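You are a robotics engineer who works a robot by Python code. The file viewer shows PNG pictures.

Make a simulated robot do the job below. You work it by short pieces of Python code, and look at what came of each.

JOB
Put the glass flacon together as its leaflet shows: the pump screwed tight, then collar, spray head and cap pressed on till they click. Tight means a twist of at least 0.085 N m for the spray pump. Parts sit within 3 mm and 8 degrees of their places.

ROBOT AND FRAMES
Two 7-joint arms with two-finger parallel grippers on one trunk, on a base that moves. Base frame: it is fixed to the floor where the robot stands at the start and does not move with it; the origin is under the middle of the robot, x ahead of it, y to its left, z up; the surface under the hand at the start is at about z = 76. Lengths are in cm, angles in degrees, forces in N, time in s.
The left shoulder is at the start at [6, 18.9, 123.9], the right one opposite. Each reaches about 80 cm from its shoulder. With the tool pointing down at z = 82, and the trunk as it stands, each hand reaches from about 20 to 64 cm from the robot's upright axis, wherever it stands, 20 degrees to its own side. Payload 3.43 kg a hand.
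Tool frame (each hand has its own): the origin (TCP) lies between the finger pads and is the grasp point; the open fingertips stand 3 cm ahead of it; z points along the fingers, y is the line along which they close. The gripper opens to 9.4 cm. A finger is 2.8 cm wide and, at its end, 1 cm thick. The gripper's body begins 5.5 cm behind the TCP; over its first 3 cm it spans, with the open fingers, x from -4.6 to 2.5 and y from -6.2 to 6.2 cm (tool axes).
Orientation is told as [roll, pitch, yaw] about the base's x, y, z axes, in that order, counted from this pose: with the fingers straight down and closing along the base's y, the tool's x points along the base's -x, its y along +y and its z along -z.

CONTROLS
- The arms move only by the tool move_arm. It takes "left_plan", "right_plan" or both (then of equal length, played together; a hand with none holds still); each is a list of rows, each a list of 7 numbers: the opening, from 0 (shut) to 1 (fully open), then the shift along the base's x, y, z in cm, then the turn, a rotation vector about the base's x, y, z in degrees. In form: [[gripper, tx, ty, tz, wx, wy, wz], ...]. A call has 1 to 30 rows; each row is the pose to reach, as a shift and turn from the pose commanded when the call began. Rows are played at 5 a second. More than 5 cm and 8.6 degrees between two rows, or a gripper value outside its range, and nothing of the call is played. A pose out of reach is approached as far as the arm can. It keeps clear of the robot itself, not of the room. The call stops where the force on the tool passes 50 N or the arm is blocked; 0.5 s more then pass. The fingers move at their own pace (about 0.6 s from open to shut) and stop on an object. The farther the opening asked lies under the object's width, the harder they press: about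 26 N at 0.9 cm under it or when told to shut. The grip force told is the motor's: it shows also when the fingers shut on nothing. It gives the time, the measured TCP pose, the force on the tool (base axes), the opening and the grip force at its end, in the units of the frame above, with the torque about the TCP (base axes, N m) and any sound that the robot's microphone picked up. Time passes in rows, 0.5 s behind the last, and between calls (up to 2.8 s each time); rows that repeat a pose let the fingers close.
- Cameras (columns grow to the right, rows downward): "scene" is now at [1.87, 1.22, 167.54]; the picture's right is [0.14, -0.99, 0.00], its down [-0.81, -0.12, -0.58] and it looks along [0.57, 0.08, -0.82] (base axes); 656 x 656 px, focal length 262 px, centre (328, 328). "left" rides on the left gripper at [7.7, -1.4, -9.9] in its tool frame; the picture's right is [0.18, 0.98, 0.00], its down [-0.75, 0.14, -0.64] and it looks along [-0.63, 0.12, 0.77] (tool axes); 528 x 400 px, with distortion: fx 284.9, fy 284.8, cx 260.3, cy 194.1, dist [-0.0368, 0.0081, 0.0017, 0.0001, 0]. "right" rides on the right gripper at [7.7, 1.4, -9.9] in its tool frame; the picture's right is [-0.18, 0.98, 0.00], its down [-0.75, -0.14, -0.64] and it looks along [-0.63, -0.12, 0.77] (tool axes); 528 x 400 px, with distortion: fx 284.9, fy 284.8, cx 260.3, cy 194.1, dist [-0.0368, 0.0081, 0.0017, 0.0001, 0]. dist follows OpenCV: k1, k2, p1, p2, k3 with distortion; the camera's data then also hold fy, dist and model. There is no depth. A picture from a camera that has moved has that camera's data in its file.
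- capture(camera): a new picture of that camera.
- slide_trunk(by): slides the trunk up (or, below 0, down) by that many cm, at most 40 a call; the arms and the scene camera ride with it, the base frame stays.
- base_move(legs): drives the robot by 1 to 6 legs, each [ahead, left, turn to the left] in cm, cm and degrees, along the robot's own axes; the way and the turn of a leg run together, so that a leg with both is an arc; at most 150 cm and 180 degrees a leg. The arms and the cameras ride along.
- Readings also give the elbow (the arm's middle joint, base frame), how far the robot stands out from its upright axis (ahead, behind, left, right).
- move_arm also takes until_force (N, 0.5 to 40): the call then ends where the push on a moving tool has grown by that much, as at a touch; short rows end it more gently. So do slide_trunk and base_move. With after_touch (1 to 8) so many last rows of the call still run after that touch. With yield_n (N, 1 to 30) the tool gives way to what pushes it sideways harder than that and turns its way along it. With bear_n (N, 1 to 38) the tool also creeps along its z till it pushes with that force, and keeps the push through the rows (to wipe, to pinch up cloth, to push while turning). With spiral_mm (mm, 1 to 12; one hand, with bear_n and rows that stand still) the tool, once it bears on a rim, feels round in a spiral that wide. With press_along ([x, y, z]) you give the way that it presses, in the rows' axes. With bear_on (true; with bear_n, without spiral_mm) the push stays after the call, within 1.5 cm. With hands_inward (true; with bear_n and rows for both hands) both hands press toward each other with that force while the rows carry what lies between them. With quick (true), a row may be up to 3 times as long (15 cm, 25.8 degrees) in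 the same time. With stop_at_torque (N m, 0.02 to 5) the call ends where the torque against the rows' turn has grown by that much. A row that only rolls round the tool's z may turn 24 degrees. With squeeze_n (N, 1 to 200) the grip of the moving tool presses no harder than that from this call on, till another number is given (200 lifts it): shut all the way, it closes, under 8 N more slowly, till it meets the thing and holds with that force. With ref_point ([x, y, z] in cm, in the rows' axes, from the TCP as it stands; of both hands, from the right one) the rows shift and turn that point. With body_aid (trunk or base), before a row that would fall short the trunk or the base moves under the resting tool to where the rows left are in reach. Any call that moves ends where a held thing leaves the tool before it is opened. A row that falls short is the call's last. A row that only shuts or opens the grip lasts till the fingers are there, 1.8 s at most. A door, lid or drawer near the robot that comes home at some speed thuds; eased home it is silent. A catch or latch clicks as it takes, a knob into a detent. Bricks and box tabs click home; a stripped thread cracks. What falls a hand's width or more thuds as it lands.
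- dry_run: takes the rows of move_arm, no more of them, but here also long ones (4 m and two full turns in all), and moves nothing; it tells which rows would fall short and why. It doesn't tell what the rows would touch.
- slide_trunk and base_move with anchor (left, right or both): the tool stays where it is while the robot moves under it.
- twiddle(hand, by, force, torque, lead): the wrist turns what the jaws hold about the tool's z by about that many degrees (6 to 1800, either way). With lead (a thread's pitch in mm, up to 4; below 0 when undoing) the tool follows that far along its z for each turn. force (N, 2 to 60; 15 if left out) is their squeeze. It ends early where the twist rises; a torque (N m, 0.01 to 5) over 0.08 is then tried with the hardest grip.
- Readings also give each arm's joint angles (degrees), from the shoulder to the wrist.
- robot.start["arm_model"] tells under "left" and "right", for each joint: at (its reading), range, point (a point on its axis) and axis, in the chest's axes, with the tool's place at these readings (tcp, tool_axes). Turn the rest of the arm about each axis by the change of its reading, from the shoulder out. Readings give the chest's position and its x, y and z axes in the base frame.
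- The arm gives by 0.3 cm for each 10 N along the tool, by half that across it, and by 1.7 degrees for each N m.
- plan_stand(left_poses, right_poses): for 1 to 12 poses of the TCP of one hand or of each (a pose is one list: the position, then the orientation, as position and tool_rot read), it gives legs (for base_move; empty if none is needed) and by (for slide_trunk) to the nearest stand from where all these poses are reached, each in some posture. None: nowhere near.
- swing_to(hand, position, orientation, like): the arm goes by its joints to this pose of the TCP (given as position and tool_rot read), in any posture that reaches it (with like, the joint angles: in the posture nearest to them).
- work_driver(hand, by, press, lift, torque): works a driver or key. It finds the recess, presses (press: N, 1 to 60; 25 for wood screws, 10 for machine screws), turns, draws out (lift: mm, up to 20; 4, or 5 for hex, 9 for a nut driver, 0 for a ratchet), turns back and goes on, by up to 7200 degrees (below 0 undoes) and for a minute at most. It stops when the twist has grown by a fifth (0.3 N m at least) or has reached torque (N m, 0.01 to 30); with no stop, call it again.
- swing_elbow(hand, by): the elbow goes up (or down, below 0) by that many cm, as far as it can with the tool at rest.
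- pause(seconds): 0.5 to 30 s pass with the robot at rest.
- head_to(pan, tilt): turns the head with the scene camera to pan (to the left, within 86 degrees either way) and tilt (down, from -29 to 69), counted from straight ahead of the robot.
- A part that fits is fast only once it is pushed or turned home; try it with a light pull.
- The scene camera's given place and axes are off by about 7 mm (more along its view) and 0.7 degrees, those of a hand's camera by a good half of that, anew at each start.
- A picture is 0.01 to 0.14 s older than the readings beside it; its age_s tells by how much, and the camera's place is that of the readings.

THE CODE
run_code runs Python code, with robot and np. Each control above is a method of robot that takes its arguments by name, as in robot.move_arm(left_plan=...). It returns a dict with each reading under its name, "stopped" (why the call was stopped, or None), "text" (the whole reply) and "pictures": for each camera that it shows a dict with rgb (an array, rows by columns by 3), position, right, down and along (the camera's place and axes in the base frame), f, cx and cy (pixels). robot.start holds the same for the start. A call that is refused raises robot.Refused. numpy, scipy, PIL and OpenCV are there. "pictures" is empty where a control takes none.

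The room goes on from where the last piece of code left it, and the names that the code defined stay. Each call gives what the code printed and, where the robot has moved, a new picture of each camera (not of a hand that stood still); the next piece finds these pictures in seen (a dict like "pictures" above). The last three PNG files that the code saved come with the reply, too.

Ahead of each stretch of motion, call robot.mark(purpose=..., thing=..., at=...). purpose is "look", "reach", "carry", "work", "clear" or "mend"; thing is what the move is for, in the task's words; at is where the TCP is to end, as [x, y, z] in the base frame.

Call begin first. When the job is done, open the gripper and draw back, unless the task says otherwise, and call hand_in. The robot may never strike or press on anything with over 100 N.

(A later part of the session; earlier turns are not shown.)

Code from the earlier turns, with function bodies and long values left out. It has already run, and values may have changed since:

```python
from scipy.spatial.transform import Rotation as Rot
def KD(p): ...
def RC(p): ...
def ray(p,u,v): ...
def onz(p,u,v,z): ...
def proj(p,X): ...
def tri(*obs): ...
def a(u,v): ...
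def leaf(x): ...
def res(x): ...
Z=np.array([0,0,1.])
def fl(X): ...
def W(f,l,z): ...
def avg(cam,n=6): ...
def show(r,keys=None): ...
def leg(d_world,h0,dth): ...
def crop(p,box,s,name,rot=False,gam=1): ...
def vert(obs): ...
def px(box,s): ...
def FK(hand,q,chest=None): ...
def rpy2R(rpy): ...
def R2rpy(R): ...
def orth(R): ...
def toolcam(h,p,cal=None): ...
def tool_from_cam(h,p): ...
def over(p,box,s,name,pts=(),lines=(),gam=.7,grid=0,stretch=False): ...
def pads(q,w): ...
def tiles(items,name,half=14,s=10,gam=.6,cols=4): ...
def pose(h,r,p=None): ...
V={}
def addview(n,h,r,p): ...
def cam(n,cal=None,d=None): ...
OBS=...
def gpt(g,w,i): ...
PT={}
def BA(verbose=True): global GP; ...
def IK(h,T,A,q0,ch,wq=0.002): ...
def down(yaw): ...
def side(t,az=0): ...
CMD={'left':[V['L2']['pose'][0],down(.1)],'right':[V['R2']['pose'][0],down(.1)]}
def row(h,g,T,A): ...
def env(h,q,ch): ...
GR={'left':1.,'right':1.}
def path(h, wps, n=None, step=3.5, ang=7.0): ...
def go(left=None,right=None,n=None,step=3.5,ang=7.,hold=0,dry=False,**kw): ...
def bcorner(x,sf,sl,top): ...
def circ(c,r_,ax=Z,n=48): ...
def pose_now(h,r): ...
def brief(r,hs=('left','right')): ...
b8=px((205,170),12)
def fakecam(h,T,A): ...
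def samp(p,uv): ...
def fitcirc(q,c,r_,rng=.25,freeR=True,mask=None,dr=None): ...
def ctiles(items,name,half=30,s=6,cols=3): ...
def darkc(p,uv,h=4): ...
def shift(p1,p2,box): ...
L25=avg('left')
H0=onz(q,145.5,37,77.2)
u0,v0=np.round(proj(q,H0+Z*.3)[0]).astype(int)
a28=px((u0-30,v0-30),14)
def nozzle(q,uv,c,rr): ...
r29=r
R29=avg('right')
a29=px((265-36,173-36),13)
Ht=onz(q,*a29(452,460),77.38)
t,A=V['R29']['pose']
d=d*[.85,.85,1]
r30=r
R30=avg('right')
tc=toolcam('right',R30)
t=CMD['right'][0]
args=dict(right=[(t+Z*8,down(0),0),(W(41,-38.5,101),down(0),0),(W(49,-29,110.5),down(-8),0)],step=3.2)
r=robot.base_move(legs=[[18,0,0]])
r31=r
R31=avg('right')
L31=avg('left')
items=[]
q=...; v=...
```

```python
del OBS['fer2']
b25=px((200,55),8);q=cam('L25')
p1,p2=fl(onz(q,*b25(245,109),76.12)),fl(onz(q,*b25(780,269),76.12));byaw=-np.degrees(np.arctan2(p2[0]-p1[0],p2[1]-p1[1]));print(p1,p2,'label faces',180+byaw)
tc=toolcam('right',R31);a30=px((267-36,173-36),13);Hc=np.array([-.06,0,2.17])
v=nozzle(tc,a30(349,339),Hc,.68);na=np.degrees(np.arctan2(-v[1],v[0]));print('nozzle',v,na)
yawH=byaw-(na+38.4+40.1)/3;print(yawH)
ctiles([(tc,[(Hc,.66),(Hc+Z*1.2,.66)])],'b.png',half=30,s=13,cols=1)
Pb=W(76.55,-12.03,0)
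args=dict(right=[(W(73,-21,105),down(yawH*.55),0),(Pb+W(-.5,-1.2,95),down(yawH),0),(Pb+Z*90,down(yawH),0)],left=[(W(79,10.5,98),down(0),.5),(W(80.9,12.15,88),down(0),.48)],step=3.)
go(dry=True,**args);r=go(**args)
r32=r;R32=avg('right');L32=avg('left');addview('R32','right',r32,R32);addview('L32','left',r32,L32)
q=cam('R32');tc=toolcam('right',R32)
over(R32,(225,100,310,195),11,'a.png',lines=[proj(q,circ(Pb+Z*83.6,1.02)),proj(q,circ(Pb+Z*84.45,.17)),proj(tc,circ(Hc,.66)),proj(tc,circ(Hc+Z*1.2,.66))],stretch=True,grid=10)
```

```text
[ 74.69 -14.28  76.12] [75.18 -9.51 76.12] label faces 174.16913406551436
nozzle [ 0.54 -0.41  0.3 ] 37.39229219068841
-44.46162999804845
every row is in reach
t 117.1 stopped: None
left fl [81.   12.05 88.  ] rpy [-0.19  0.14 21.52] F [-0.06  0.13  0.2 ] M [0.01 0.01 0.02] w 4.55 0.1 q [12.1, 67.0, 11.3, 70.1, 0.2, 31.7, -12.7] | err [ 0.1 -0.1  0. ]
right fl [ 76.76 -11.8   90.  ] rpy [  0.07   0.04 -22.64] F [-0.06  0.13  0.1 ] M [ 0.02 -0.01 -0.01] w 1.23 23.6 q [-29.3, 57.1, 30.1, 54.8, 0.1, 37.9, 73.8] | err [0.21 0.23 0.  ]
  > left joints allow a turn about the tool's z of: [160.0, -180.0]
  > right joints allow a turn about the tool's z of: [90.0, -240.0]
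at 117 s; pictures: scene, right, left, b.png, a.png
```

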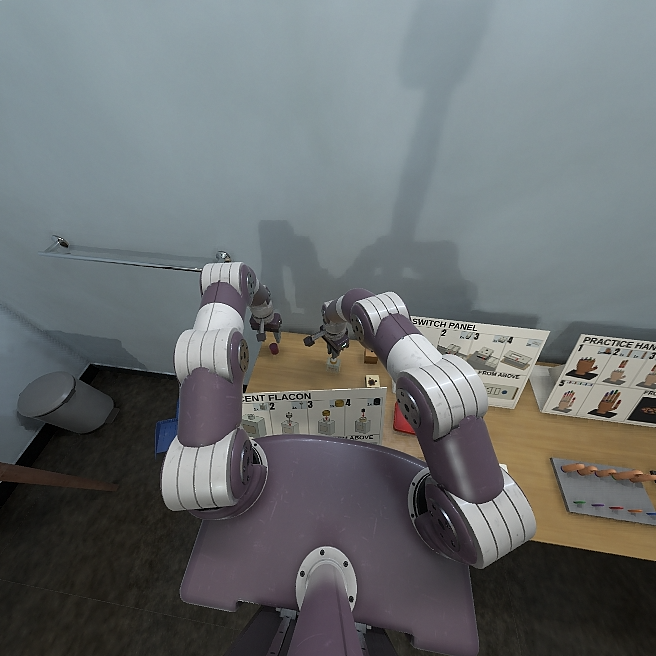

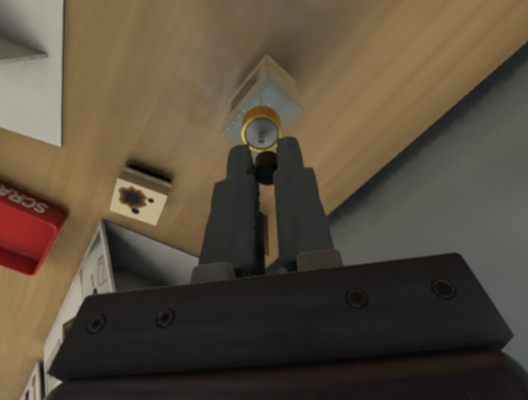

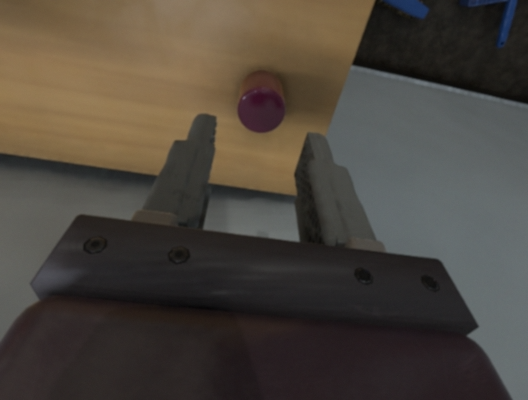

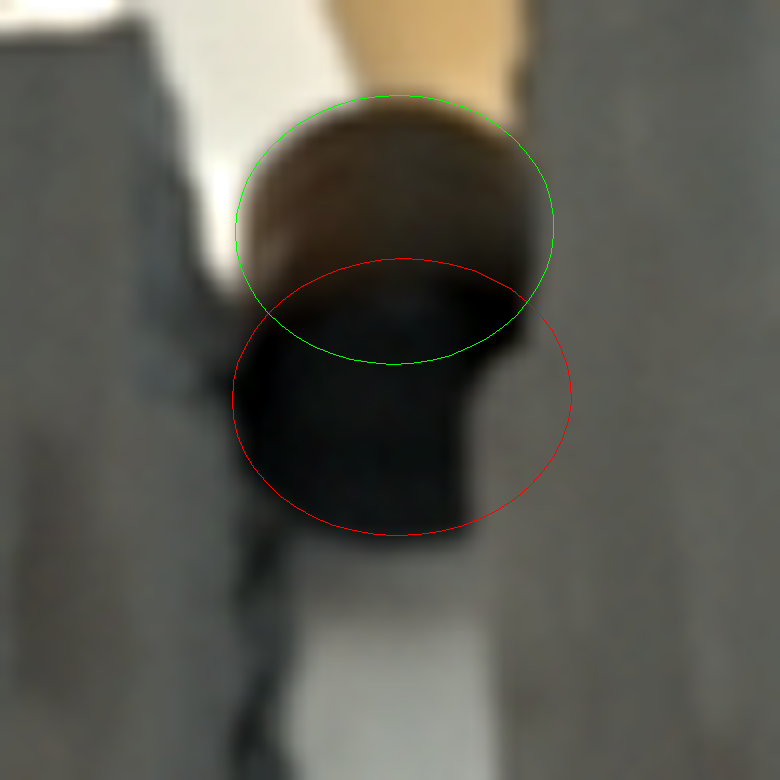

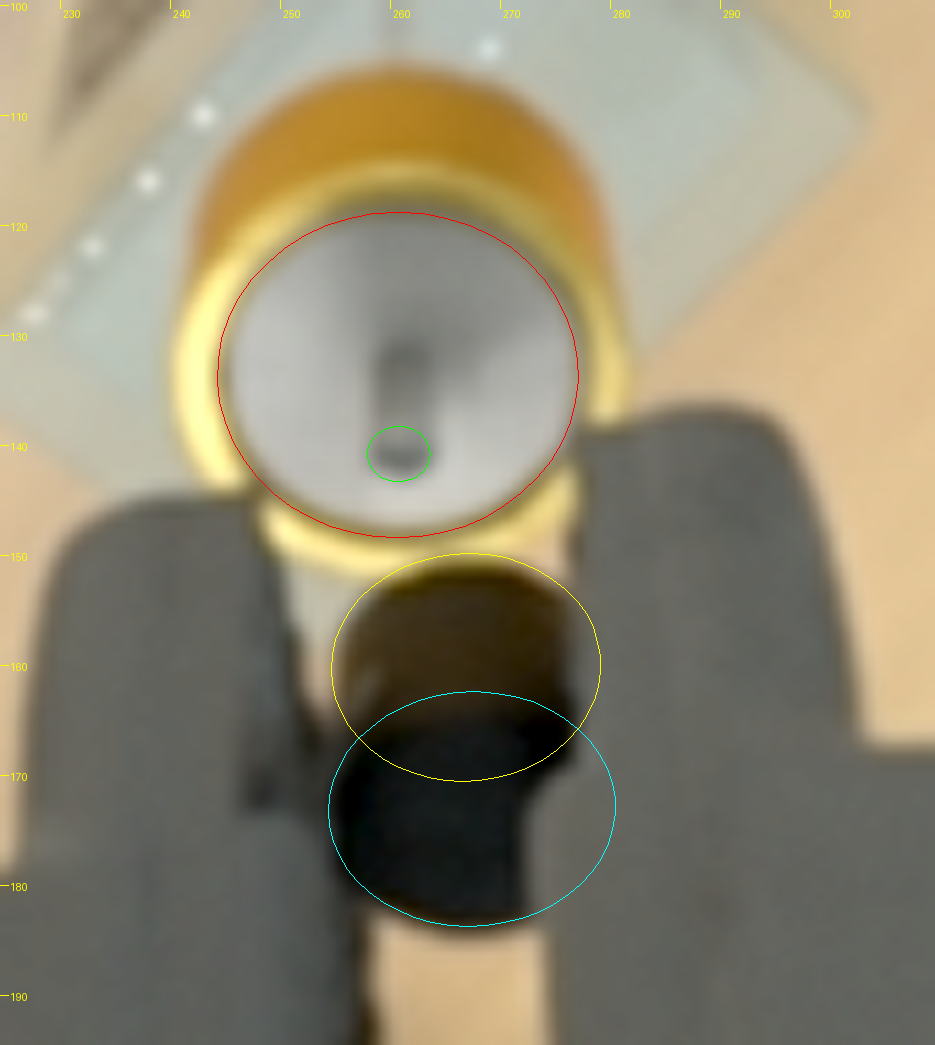

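```python
Hc=np.array([-.11,-.01,2.17])
c=CMD['right'][0]+W(-.13,-.11,0)
r=go(right=[(c-Z*.8,down(yawH),0),(c-Z*1.65,down(yawH),0)],n=4,until_force=3)
def chk(r,name):
    p=avg('right');addview(name,'right',r,p);q=cam(name);t,A=V[name]['pose'];tc=toolcam('right',p)
    near=lambda d:(d@A[:,0])>0.1
    c1,r1=fitcirc(q,Pb+Z*82.22,1.27,rng=.35,freeR=False,mask=near)
    c2,r2_=fitcirc(q,np.r_[c1[:2],83.6],1.02,rng=.08,freeR=False,mask=near)
    print('collar foot',fl(c1),'ferrule',fl(c2),'head',fl(t+A@(Hc+Z*1.2)),'offset',fl(c1-(t+A@(Hc+Z*1.2))),fl(c2-(t+A@(Hc+Z*1.2))))
    over(p,(225,100,310,195),11,'a.png',lines=[proj(q,circ(c1,1.27)),proj(q,circ(c2,1.02)),proj(q,circ(c2+Z*.85,.17)),proj(tc,circ(Hc+Z*1.2,.64)),proj(tc,circ(Hc+Z*1.2,.17))],stretch=True,grid=10)
    return c1,c2
q=cam('R32');A=V['R32']['pose'][1];near=lambda d:(d@A[:,0])>0.1
print('before: full',fl(fitcirc(q,Pb+Z*83.6,1.02,rng=.1)[0]),'half',fl(fitcirc(q,Pb+Z*83.6,1.02,rng=.1,freeR=False,mask=near)[0]),'foot',fl(fitcirc(q,Pb+Z*82.22,1.27,rng=.2,freeR=False,mask=near)[0]))
r33=r;c1,c2=chk(r,'R33')
```

```text
t 118.4 stopped: None
right fl [ 76.48 -12.02  88.28] rpy [  0.02   0.05 -22.61] F [-0.09  1.11  0.6 ] M [ 0.03 -0.01  0.  ] w 1.22 23.7 q [-29.3, 59.4, 30.3, 53.8, 0.1, 36.4, 73.7] | err [ 0.06  0.12 -0.07]
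  > right joints allow a turn about the tool's z of: [90.0, -240.0]
before: full [ 76.49 -11.95  83.6 ] half [ 76.52 -12.05  83.6 ] foot [ 76.58 -12.01  82.22]
collar foot [ 76.59 -12.12  82.22] ferrule [ 76.45 -12.02  83.6 ] head [ 76.55 -12.1   84.91] offset [ 0.04 -0.02 -2.69] [-0.1   0.08 -1.31]
at 118 s; pictures: scene, right, a.png
```

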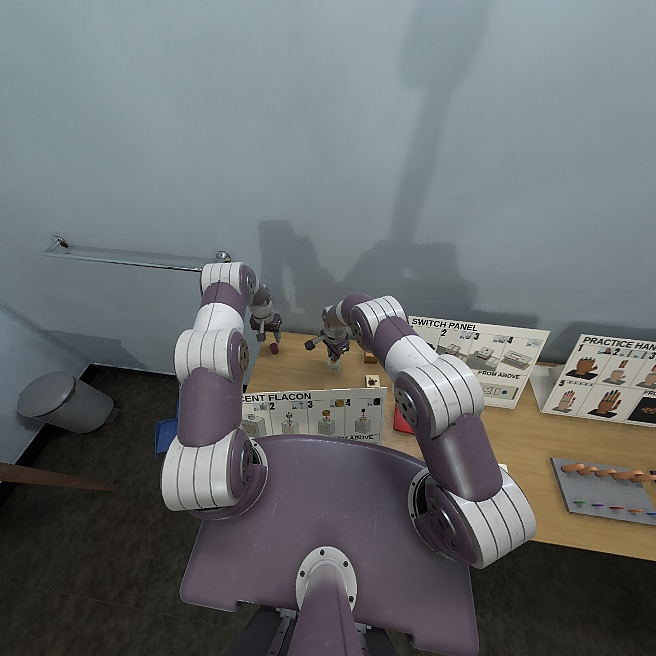

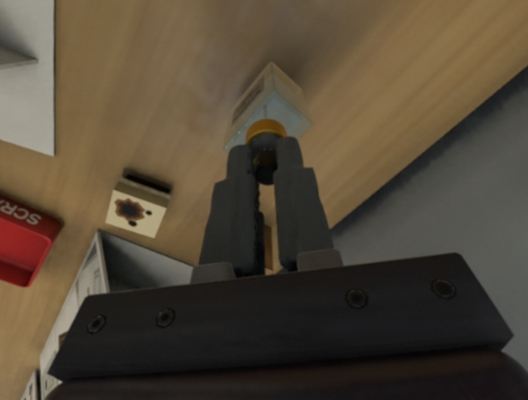

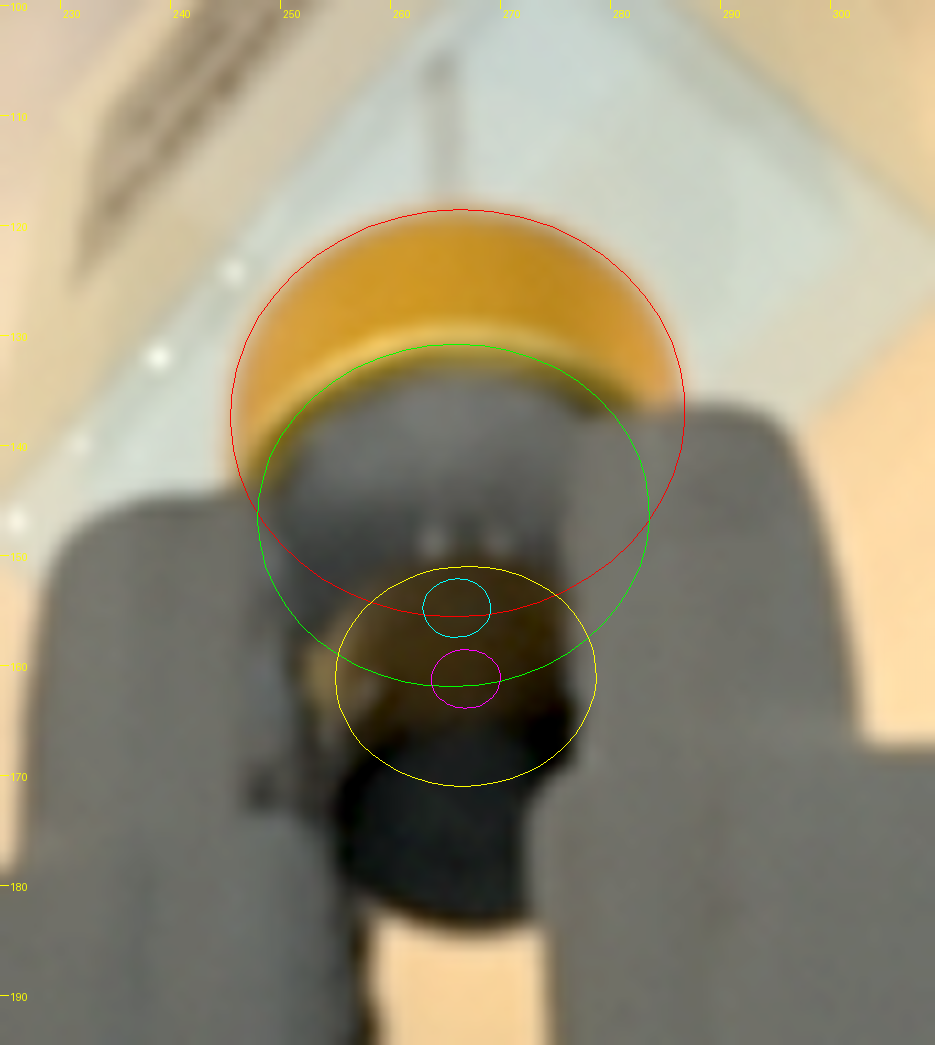

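```python
rows=[[0,0,0,-float(z),0,0,0] for z in np.arange(.12,1.45,.12)]
r=robot.move_arm(right_plan=rows,until_force=3);brief(r,['right'])
r34=r;c1,c2=chk(r,'R34')
```

```text
t 119.9 stopped: stopped in row 5 (right hand): the force on the tool changed by as much as was asked; the commanded pose now lies on the row's line, as far along as the tool got
right fl [ 76.51 -12.05  87.98] rpy [  0.03   0.07 -22.64] F [ 0.43  0.26 -1.6 ] M [-0.03 -0.01  0.  ] w 1.22 23.1 q [-29.2, 59.8, 30.3, 53.6, 0.1, 36.2, 73.7] | err [ 0.09  0.09 -0.37]
  > right joints allow a turn about the tool's z of: [90.0, -240.0]
  > stopped in row 5 (right hand): the force on the tool changed by as much as was asked; the commanded pose now lies on the row's line, as far along as the tool got
collar foot [ 76.61 -12.16  82.22] ferrule [ 76.52 -12.01  83.6 ] head [ 76.58 -12.13  84.61] offset [ 0.03 -0.03 -2.39] [-0.06  0.12 -1.01]
at 120 s; pictures: scene, a.png
```

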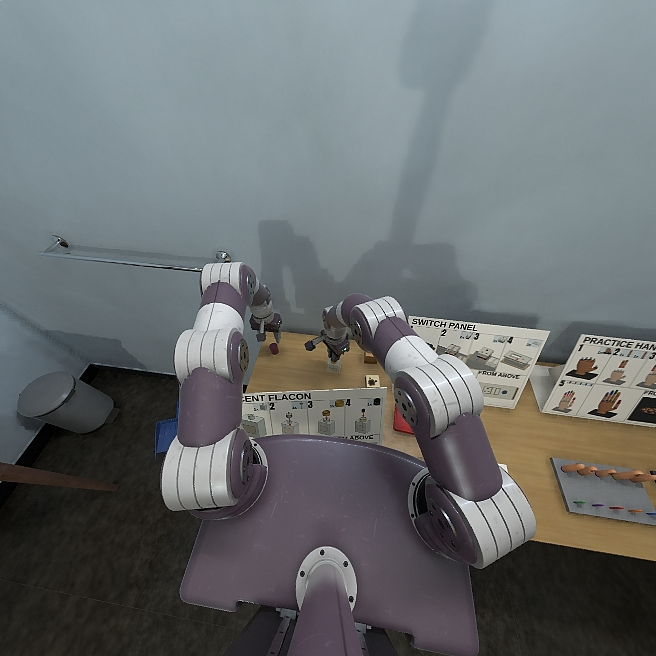

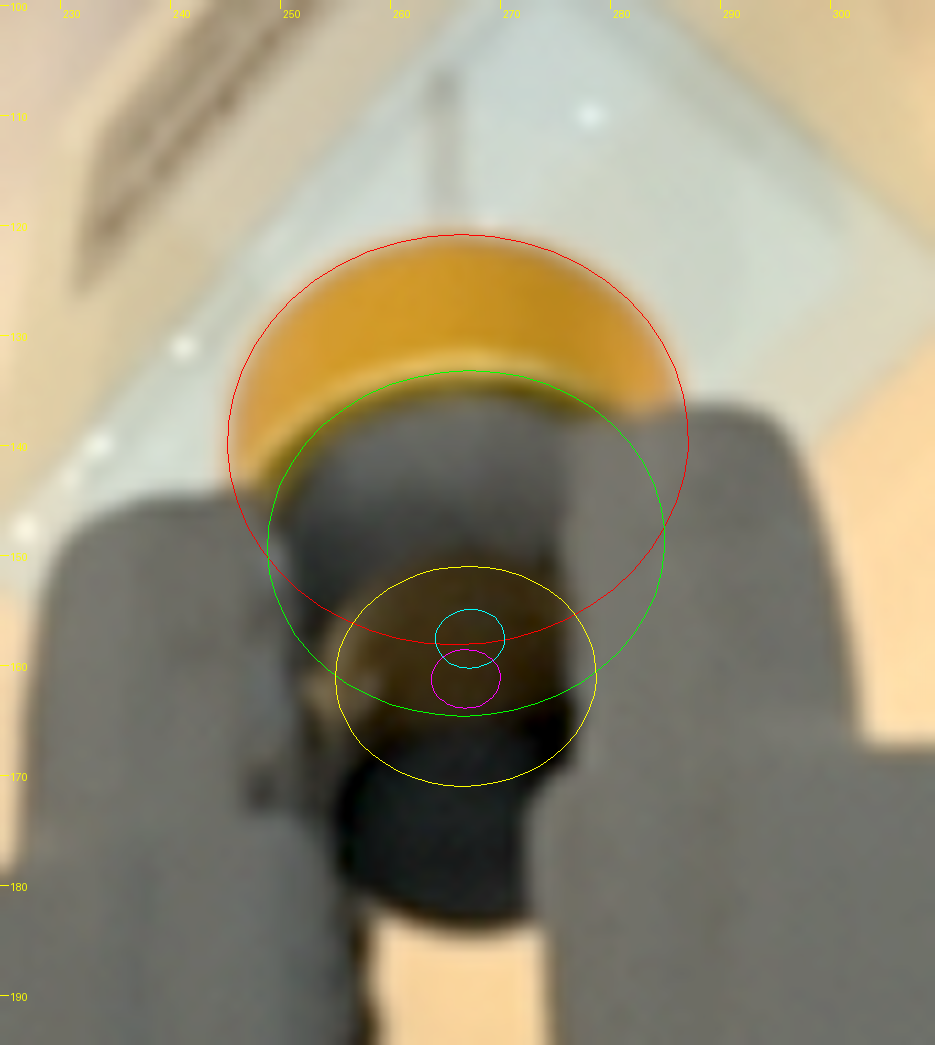

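```python
r=robot.pause(seconds=0.6);brief(r,['right'])
# stem height from the earlier side view
c8=cam('L8');o,d=ray(c8,*b8(468,680));s=((PT['fertop']-o)[:2]@d[:2])/(d[:2]@d[:2]);print('stem top',fl(o+s*d))
```

```text
t 120.5 stopped: None
right fl [ 76.51 -12.05  87.99] rpy [  0.04   0.07 -22.64] F [ 0.39 -0.37 -0.7 ] M [-0.03  0.    0.01] w 1.22 23.5 q [-29.2, 59.8, 30.3, 53.6, 0.1, 36.2, 73.7] | err [ 0.09  0.09 -0.36]
  > left_mean force: [-0.25, 0.07, -0.09]
  > right_mean force: [-0.06, -0.29, -1.25]
stem top [ 76.55 -12.08  84.69]
at 120 s; pictures: scene
```

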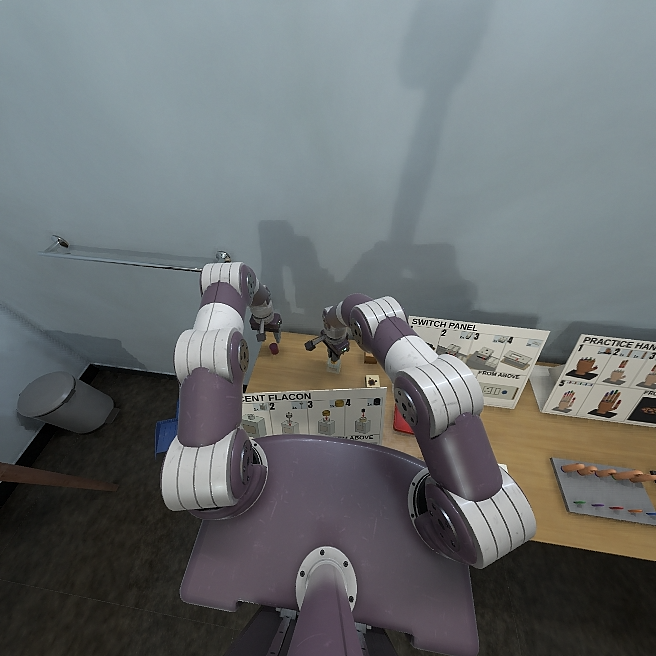

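```python
robot.mark(purpose='work',thing='spray head',at=list(map(float,W(76.5,-12.05,87.4))))
rows=[[0,0,0,-float(z),0,0,0] for z in np.arange(.1,1.35,.1)]
r=robot.move_arm(right_plan=rows,until_force=15);brief(r,['right'])
r35=r;c1,c2=chk(r,'R35')
```

```text
t 123.9 stopped: stopped in row 13 (right hand): the force on the tool changed by as much as was asked; the commanded pose now lies on the row's line, as far along as the tool got
right fl [ 76.46 -12.04  87.39] rpy [  0.07   0.06 -22.64] F [-1.26  0.61  0.  ] M [-0.01 -0.02  0.03] w 1.22 23.7 q [-29.2, 60.9, 30.1, 52.9, 0.1, 36.0, 73.6] | err [ 0.04  0.1  -0.96]
  > right joints allow a turn about the tool's z of: [90.0, -240.0]
  > heard: snap
  > stopped in row 13 (right hand): the force on the tool changed by as much as was asked; the commanded pose now lies on the row's line, as far along as the tool got
collar foot [ 76.54 -12.14  82.22] ferrule [ 76.41 -12.06  83.6 ] head [ 76.53 -12.12  84.02] offset [ 0.01 -0.02 -1.8 ] [-0.12  0.06 -0.42]
at 124 s; pictures: scene, right, a.png
```

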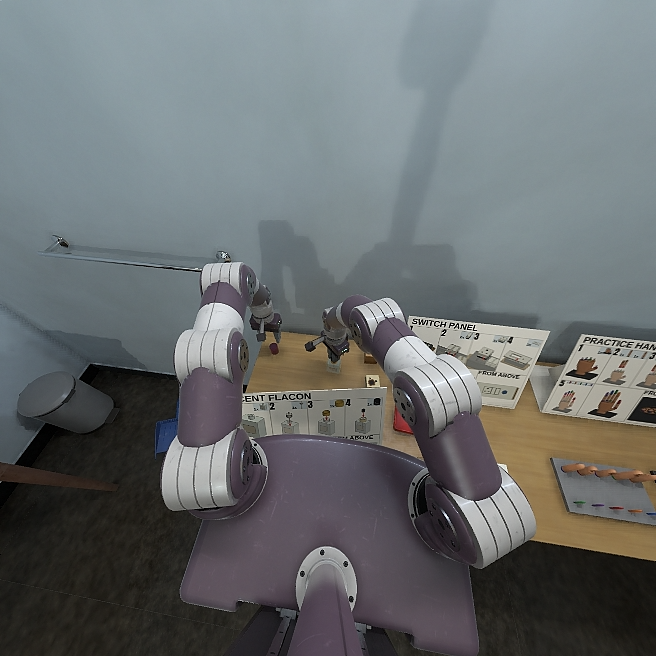

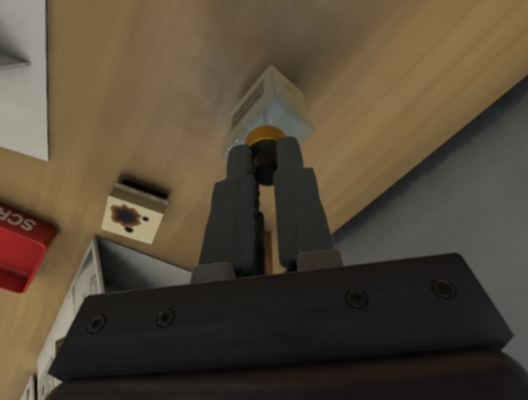

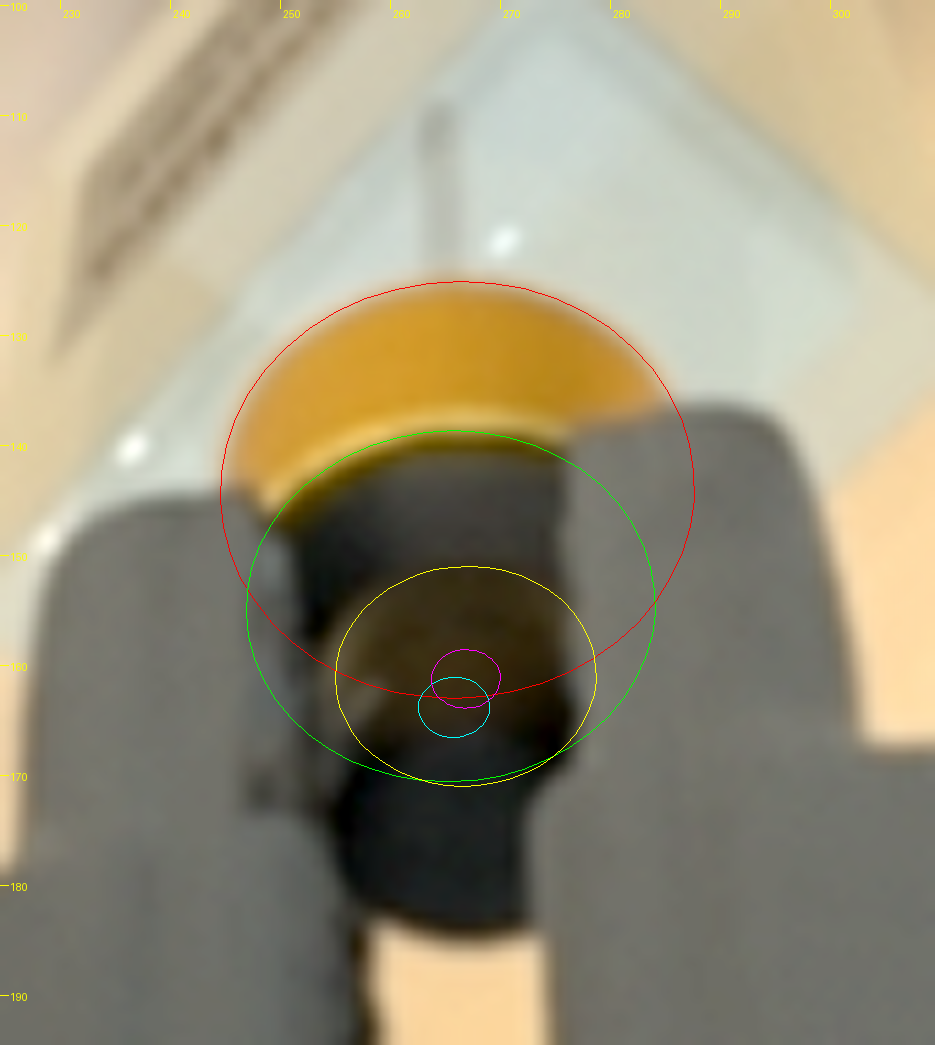

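```python
Ra=V['R35']['p']
r=robot.move_arm(right_plan=[[0,0,0,z,0,0,0] for z in (.2,.4)]);brief(r,['right'])
Rb=avg('right');sh=shift(Ra,Rb,(232,76,275,118));print('label',sh,'socket',shift(Ra,Rb,(108,200,150,232)))
r=robot.move_arm(right_plan=[[0,0,0,z,0,0,0] for z in (-.2,-.36,-.45)]);brief(r,['right'])
assert np.linalg.norm(sh[:2])<.8
robot.mark(purpose='clear',thing='spray head',at=list(map(float,W(69,-25,100))))
r=robot.move_arm(right_plan=[[.17,0,0,0.03,0,0,0],[.3,0,0,0.05,0,0,0]]);GR['right']=.3
r36=r;R36=avg('right');addview('R36','right',r36,R36);CMD['right'][0]=V['R36']['pose'][0].copy()
over(R36,(215,55,325,195),8,'a.png',stretch=True,grid=10)
q=cam('L32');cc,rr=fitcirc(q,PT['captop'],1.57,rng=.3);print('cap',fl(cc),rr)
```

```text
t 124.6 stopped: None
right fl [ 76.39 -12.09  87.75] rpy [  0.1    0.02 -22.66] F [-0.7  -0.69 -1.1 ] M [-0.01  0.02 -0.02] w 1.22 23.4 q [-29.2, 60.0, 30.4, 53.6, 0.1, 35.8, 73.7] | err [-0.03  0.05 -0.6 ]
  > right joints allow a turn about the tool's z of: [90.0, -240.0]
label [-0.21 -0.43  0.98] socket [ 2.85 -2.23  0.99]
t 125.4 stopped: None
right fl [ 76.36 -12.14  87.43] rpy [  0.05   0.05 -22.64] F [-1.8   0.07  4.7 ] M [-0.02  0.03  0.03] w 1.22 23.6 q [-29.2, 60.9, 30.1, 53.0, 0.1, 35.9, 73.6] | err [-0.06  0.   -0.92]
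  > right joints allow a turn about the tool's z of: [90.0, -240.0]
cap [81.1  12.23 79.94] 1.613880696615584
at 127 s; pictures: scene, right, a.png
```

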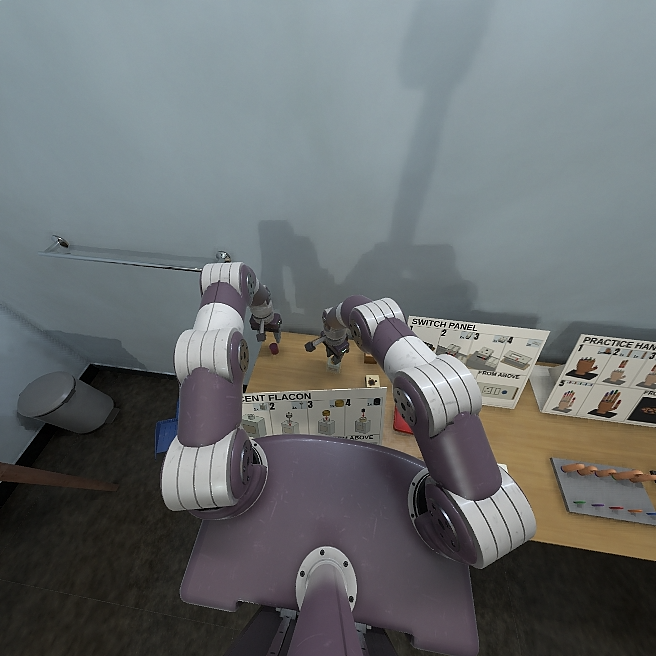

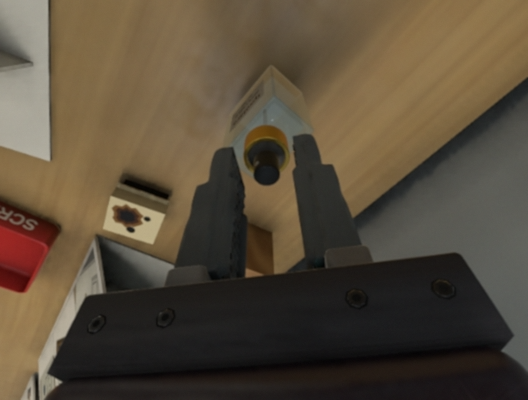

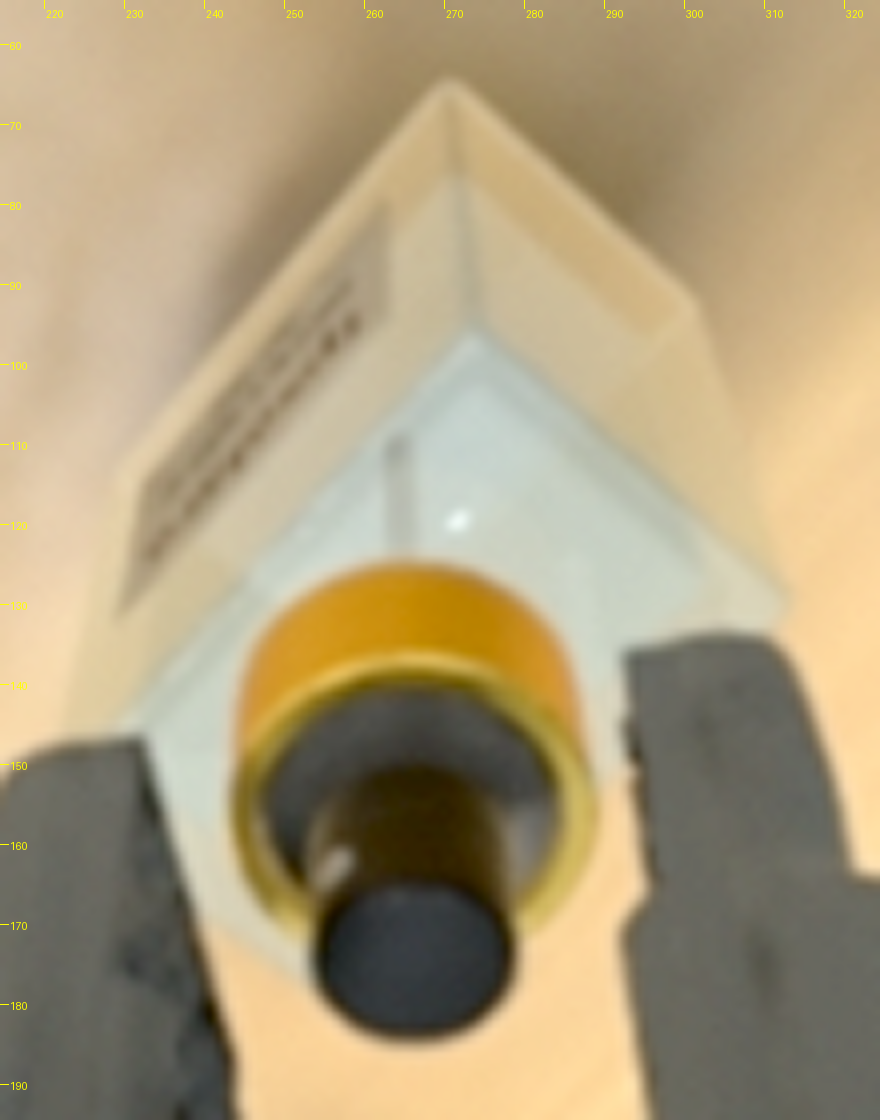

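```python
robot.mark(purpose='reach',thing='cap',at=list(map(float,W(81.05,12.2,80.7))))
t=CMD['right'][0]
args=dict(right=[(t+Z*5,down(yawH),.3),(W(71,-25,102),down(0),.3)],left=[(W(81.05,12.25,84.5),down(0),.47),(W(81.05,12.25,80.7),down(0),.44)],step=2.6)
go(dry=True,**args);r=go(**args)
r37=r;R37=avg('right');L37=avg('left');addview('R37','right',r37,R37);addview('L37','left',r37,L37)
q=cam('L37');cc,rr=fitcirc(q,PT['captop'],1.58,rng=.3);t,A=V['L37']['pose'];print('cap',fl(cc),rr,A.T@(cc-t))
ctiles([(q,[(cc,rr),(np.r_[cc[:2],76.12],rr)])],'a.png',half=75,s=6,cols=1)
```

```text
every row is in reach
t 129.4 stopped: None
left fl [81.13 12.12 80.7 ] rpy [-0.29  0.36 21.48] F [ 0.52  0.22 -0.7 ] M [-0.    0.02 -0.01] w 4.22 0.2 q [12.2, 80.5, 10.0, 58.8, 0.3, 31.0, -12.9] | err [ 0.08 -0.13 -0.  ]
right fl [ 71.25 -25.   102.04] rpy [ 0.19  0.08 21.78] F [-0.5   0.09 -0.2 ] M [0.01 0.01 0.02] w 2.87 0.1 q [-16.1, 20.3, 40.2, 86.9, 0.4, 32.5, 15.9] | err [0.25 0.   0.04]
  > left joints allow a turn about the tool's z of: [160.0, -180.0]
  > right joints allow a turn about the tool's z of: [150.0, -180.0]
cap [81.03 12.28 79.94] 1.609703039474515 [0.1  0.17 0.76]
at 129 s; pictures: scene, right, left, a.png
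```

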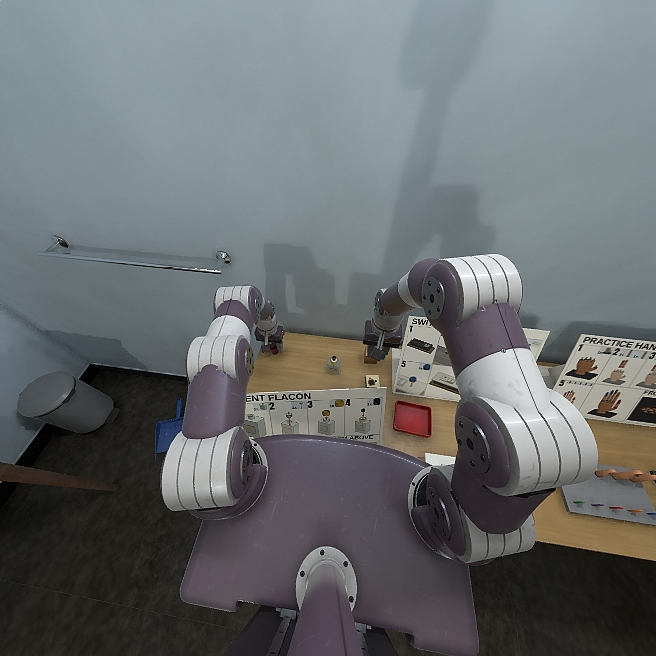

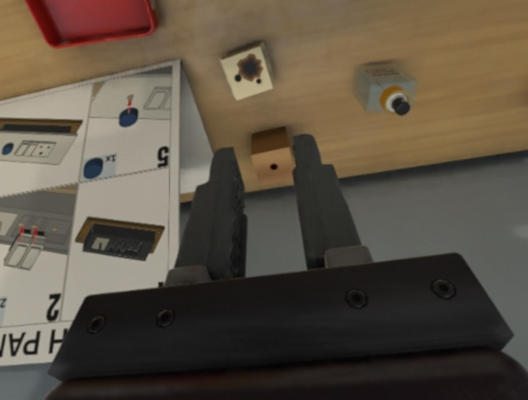

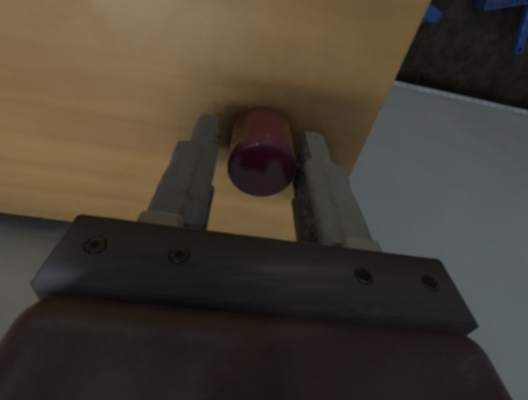

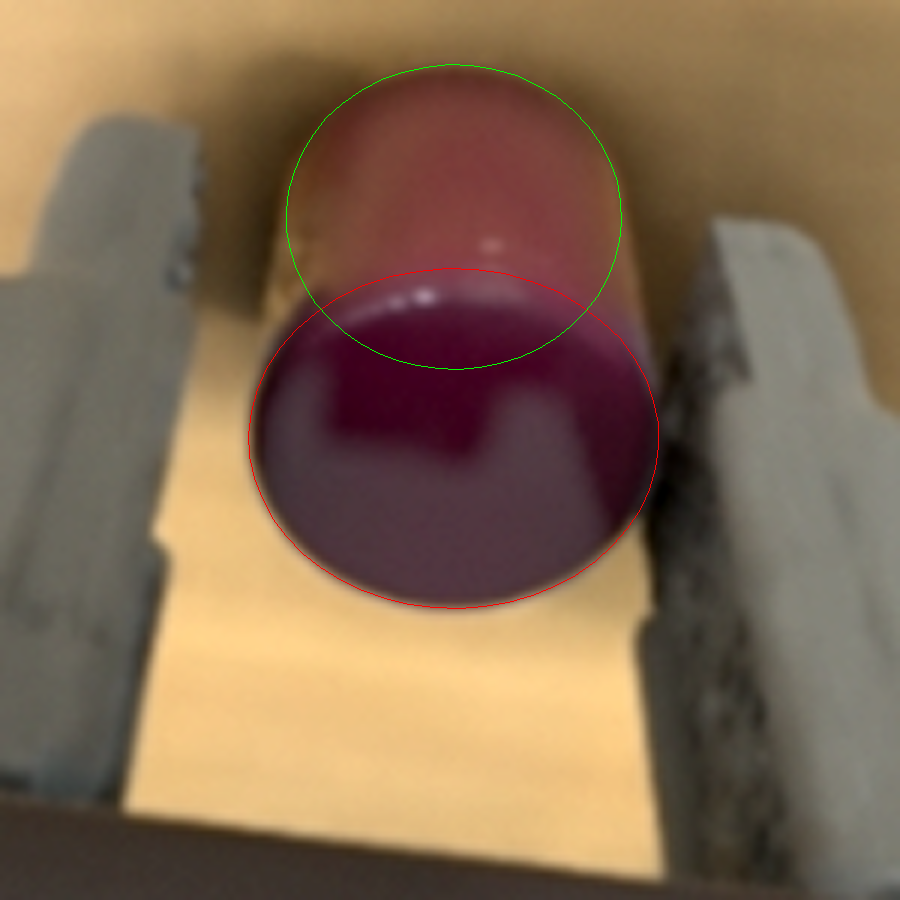

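```python
A_m=orth((V['L37']['pose'][1]+V['L32']['pose'][1])/2)
w=np.degrees(Rot.from_matrix(down(0)@A_m.T).as_rotvec());d=W(-.08,.15,0);print(w)
r=robot.move_arm(left_plan=[[g,*map(float,d),*map(float,w)] for g in (.41,.37,.33,.27,.15,0,0)]);GR['left']=0.
CMD['left'][0]=W(81.04,12.27,80.7);brief(r,['left'])
assert 2.8<r['left_gripper_width']<3.4
L38=avg('left')
robot.mark(purpose='carry',thing='cap',at=list(map(float,W(76.45,-12.15,86.9))))
Pb=W(76.45,-12.15,0)
r=go(left=[(W(81,12,85),down(0),0),(W(79.5,4.5,91.5),down(0),0),(W(77.2,-8.5,93),down(0),0),(Pb+Z*92.2,down(0),0)],step=2.6)
r39=r;L39=avg('left');R39=avg('right');addview('L39','left',r39,L39)
def chk2(name):
    q=cam(name);t,A=V[name]['pose'];near=lambda d:(d@A[:,0])>0.2;far=lambda d:(d@A[:,0])<-0.4
    cb,_=fitcirc(q,t+A@[0,0,4.58],1.6,rng=.15,freeR=False,mask=lambda d:(d@A[:,0])>0.45)
    ct,_=fitcirc(q,t+A@[0,0,.76],1.6,rng=.15,freeR=False,mask=far)
    c1,_=fitcirc(q,Pb+Z*82.22,1.27,rng=.35,freeR=False,mask=near)
    print('cap bottom',fl(cb),'cap top',fl(ct),'collar foot',fl(c1))
    over(V[name]['p'],(205,45,315,205),7,'a.png',lines=[proj(q,circ(c1,1.27)),proj(q,circ(c1+Z*1.43,1.27)),proj(q,circ(cb,1.6)),proj(q,circ(ct,1.6))],stretch=True,grid=10)
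    return cb,ct,c1
cb,ct,c1=chk2('L39')
over(R37,(345,50,425,125),10,'b.png',stretch=True,grid=10,lines=[proj(cam('R37'),circ(Pb+Z*85.3,.65))])
```

```text
[ 0.32 -0.14  0.2 ]
t 131.1 stopped: None
left fl [81.06 12.2  80.75] rpy [ 0.11  0.09 21.58] F [ 0.24 -0.74  0.5 ] M [ 0.01 -0.03  0.03] w 3.21 24.8 q [12.3, 80.3, 10.3, 59.1, -0.3, 30.3, -12.4] | err [ 0.02 -0.07  0.05]
  > left_mean force: [0.03, 0.17, 0.63]
  > right_mean force: [0.02, 0.13, 0.14]
  > left joints allow a turn about the tool's z of: [160.0, -180.0]
t 135.1 stopped: None
left fl [ 76.54 -12.11  92.22] rpy [ 0.2   0.07 21.56] F [ 0.59 -0.13  1.1 ] M [ 0.01 -0.    0.  ] w 3.21 24.9 q [-18.3, 54.1, 16.8, 81.3, -0.3, 27.8, 18.2] | err [0.09 0.04 0.02]
  > left joints allow a turn about the tool's z of: [190.0, -150.0]
cap bottom [ 76.5  -12.11  87.64] cap top [ 76.49 -12.11  91.46] collar foot [ 76.47 -12.18  82.22]
at 135 s; pictures: scene, left, a.png, b.png
```

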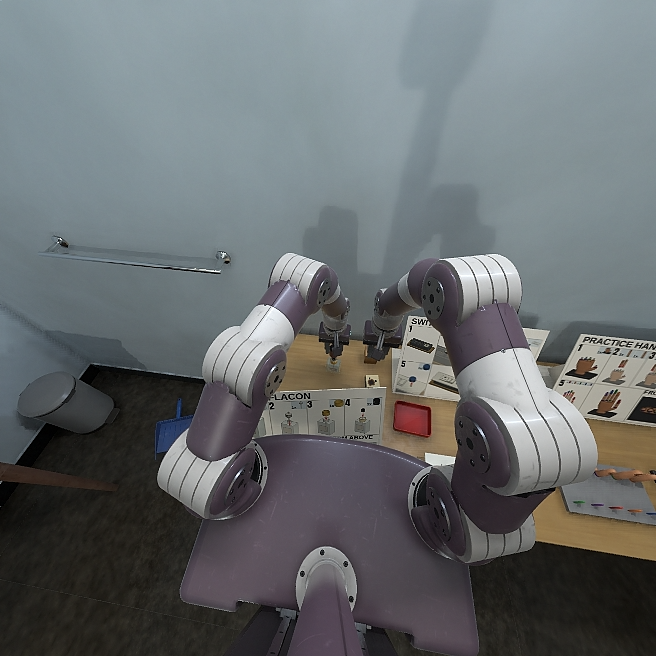

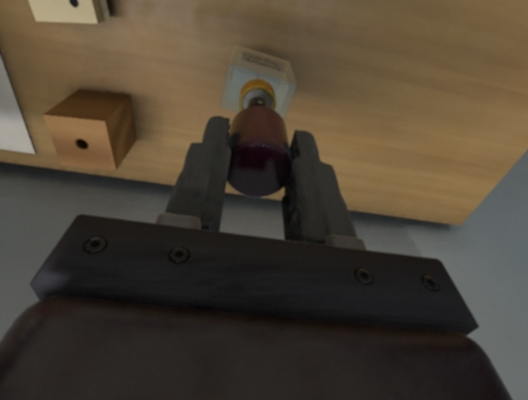

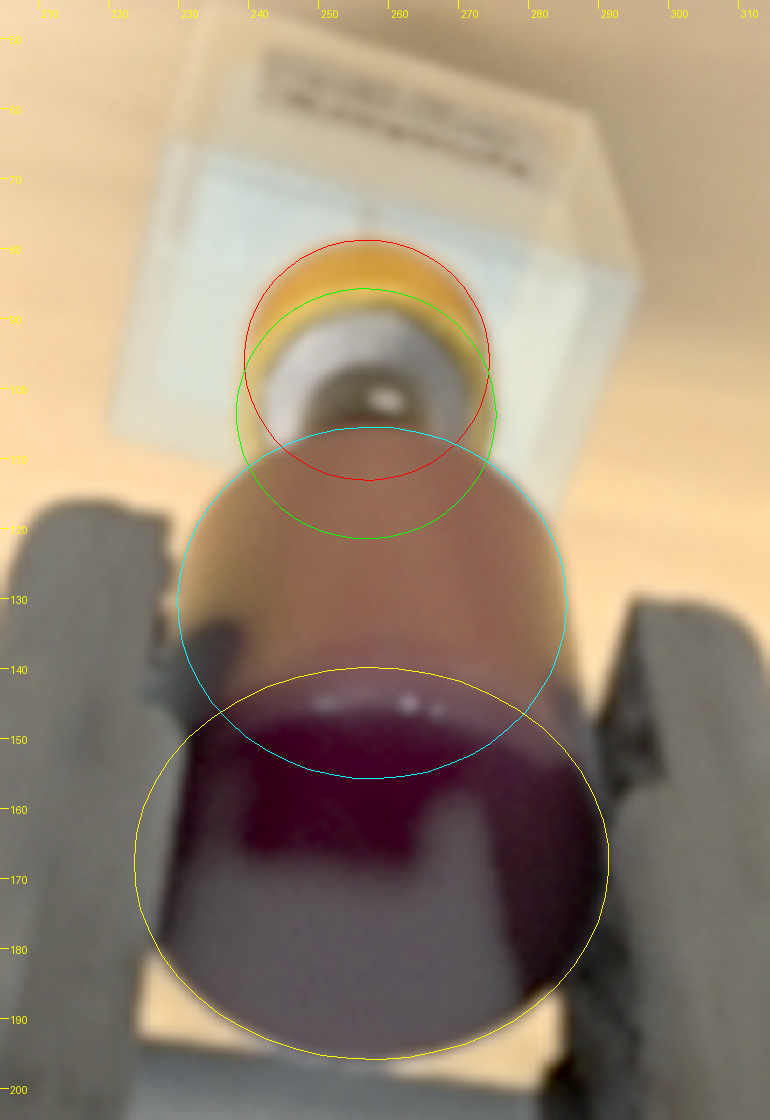

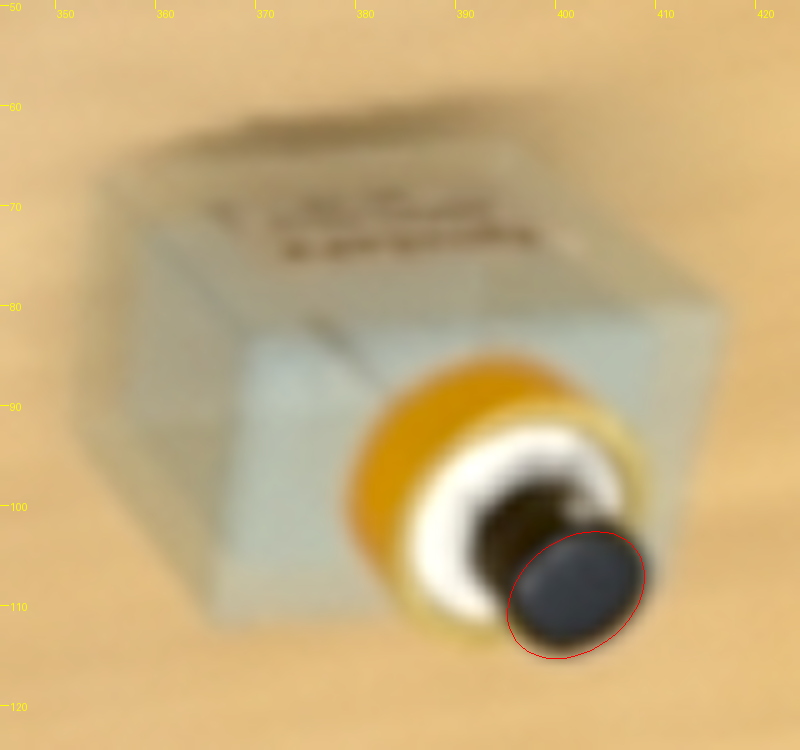

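```python
a39=px((205,45),7);q=cam('L39')
v=fl(nozzle(q,a39(386,400),c1+Z*3,.68));p1,p2=fl(onz(q,*a39(222,0),76.12)),fl(onz(q,*a39(592,112),76.12))
print('nozzle',np.degrees(np.arctan2(v[1],v[0]))%360,'label',180-np.degrees(np.arctan2(p2[0]-p1[0],p2[1]-p1[1])))
r=go(left=[(CMD['left'][0]+W(-.02,-.05,-3.6),down(0),0)],n=7,until_force=3)
r40=r;L40=avg('left');addview('L40','left',r40,L40);cb,ct,c1b=chk2('L40')
```

```text
nozzle 174.3796547961536 label 174.75710813434569
t 137.0 stopped: None
left fl [ 76.29 -12.09  88.49] rpy [ 0.18  0.12 21.56] F [-0.17  0.39 -1.  ] M [-0.04 -0.01 -0.04] w 3.21 24.8 q [-18.4, 59.3, 17.6, 78.0, -0.3, 25.2, 18.3] | err [-0.14  0.11 -0.11]
  > left joints allow a turn about the tool's z of: [190.0, -150.0]
cap bottom [ 76.23 -12.09  83.91] cap top [ 76.25 -12.08  87.73] collar foot [ 76.33 -12.14  82.22]
at 137 s; pictures: scene, left, a.png
```

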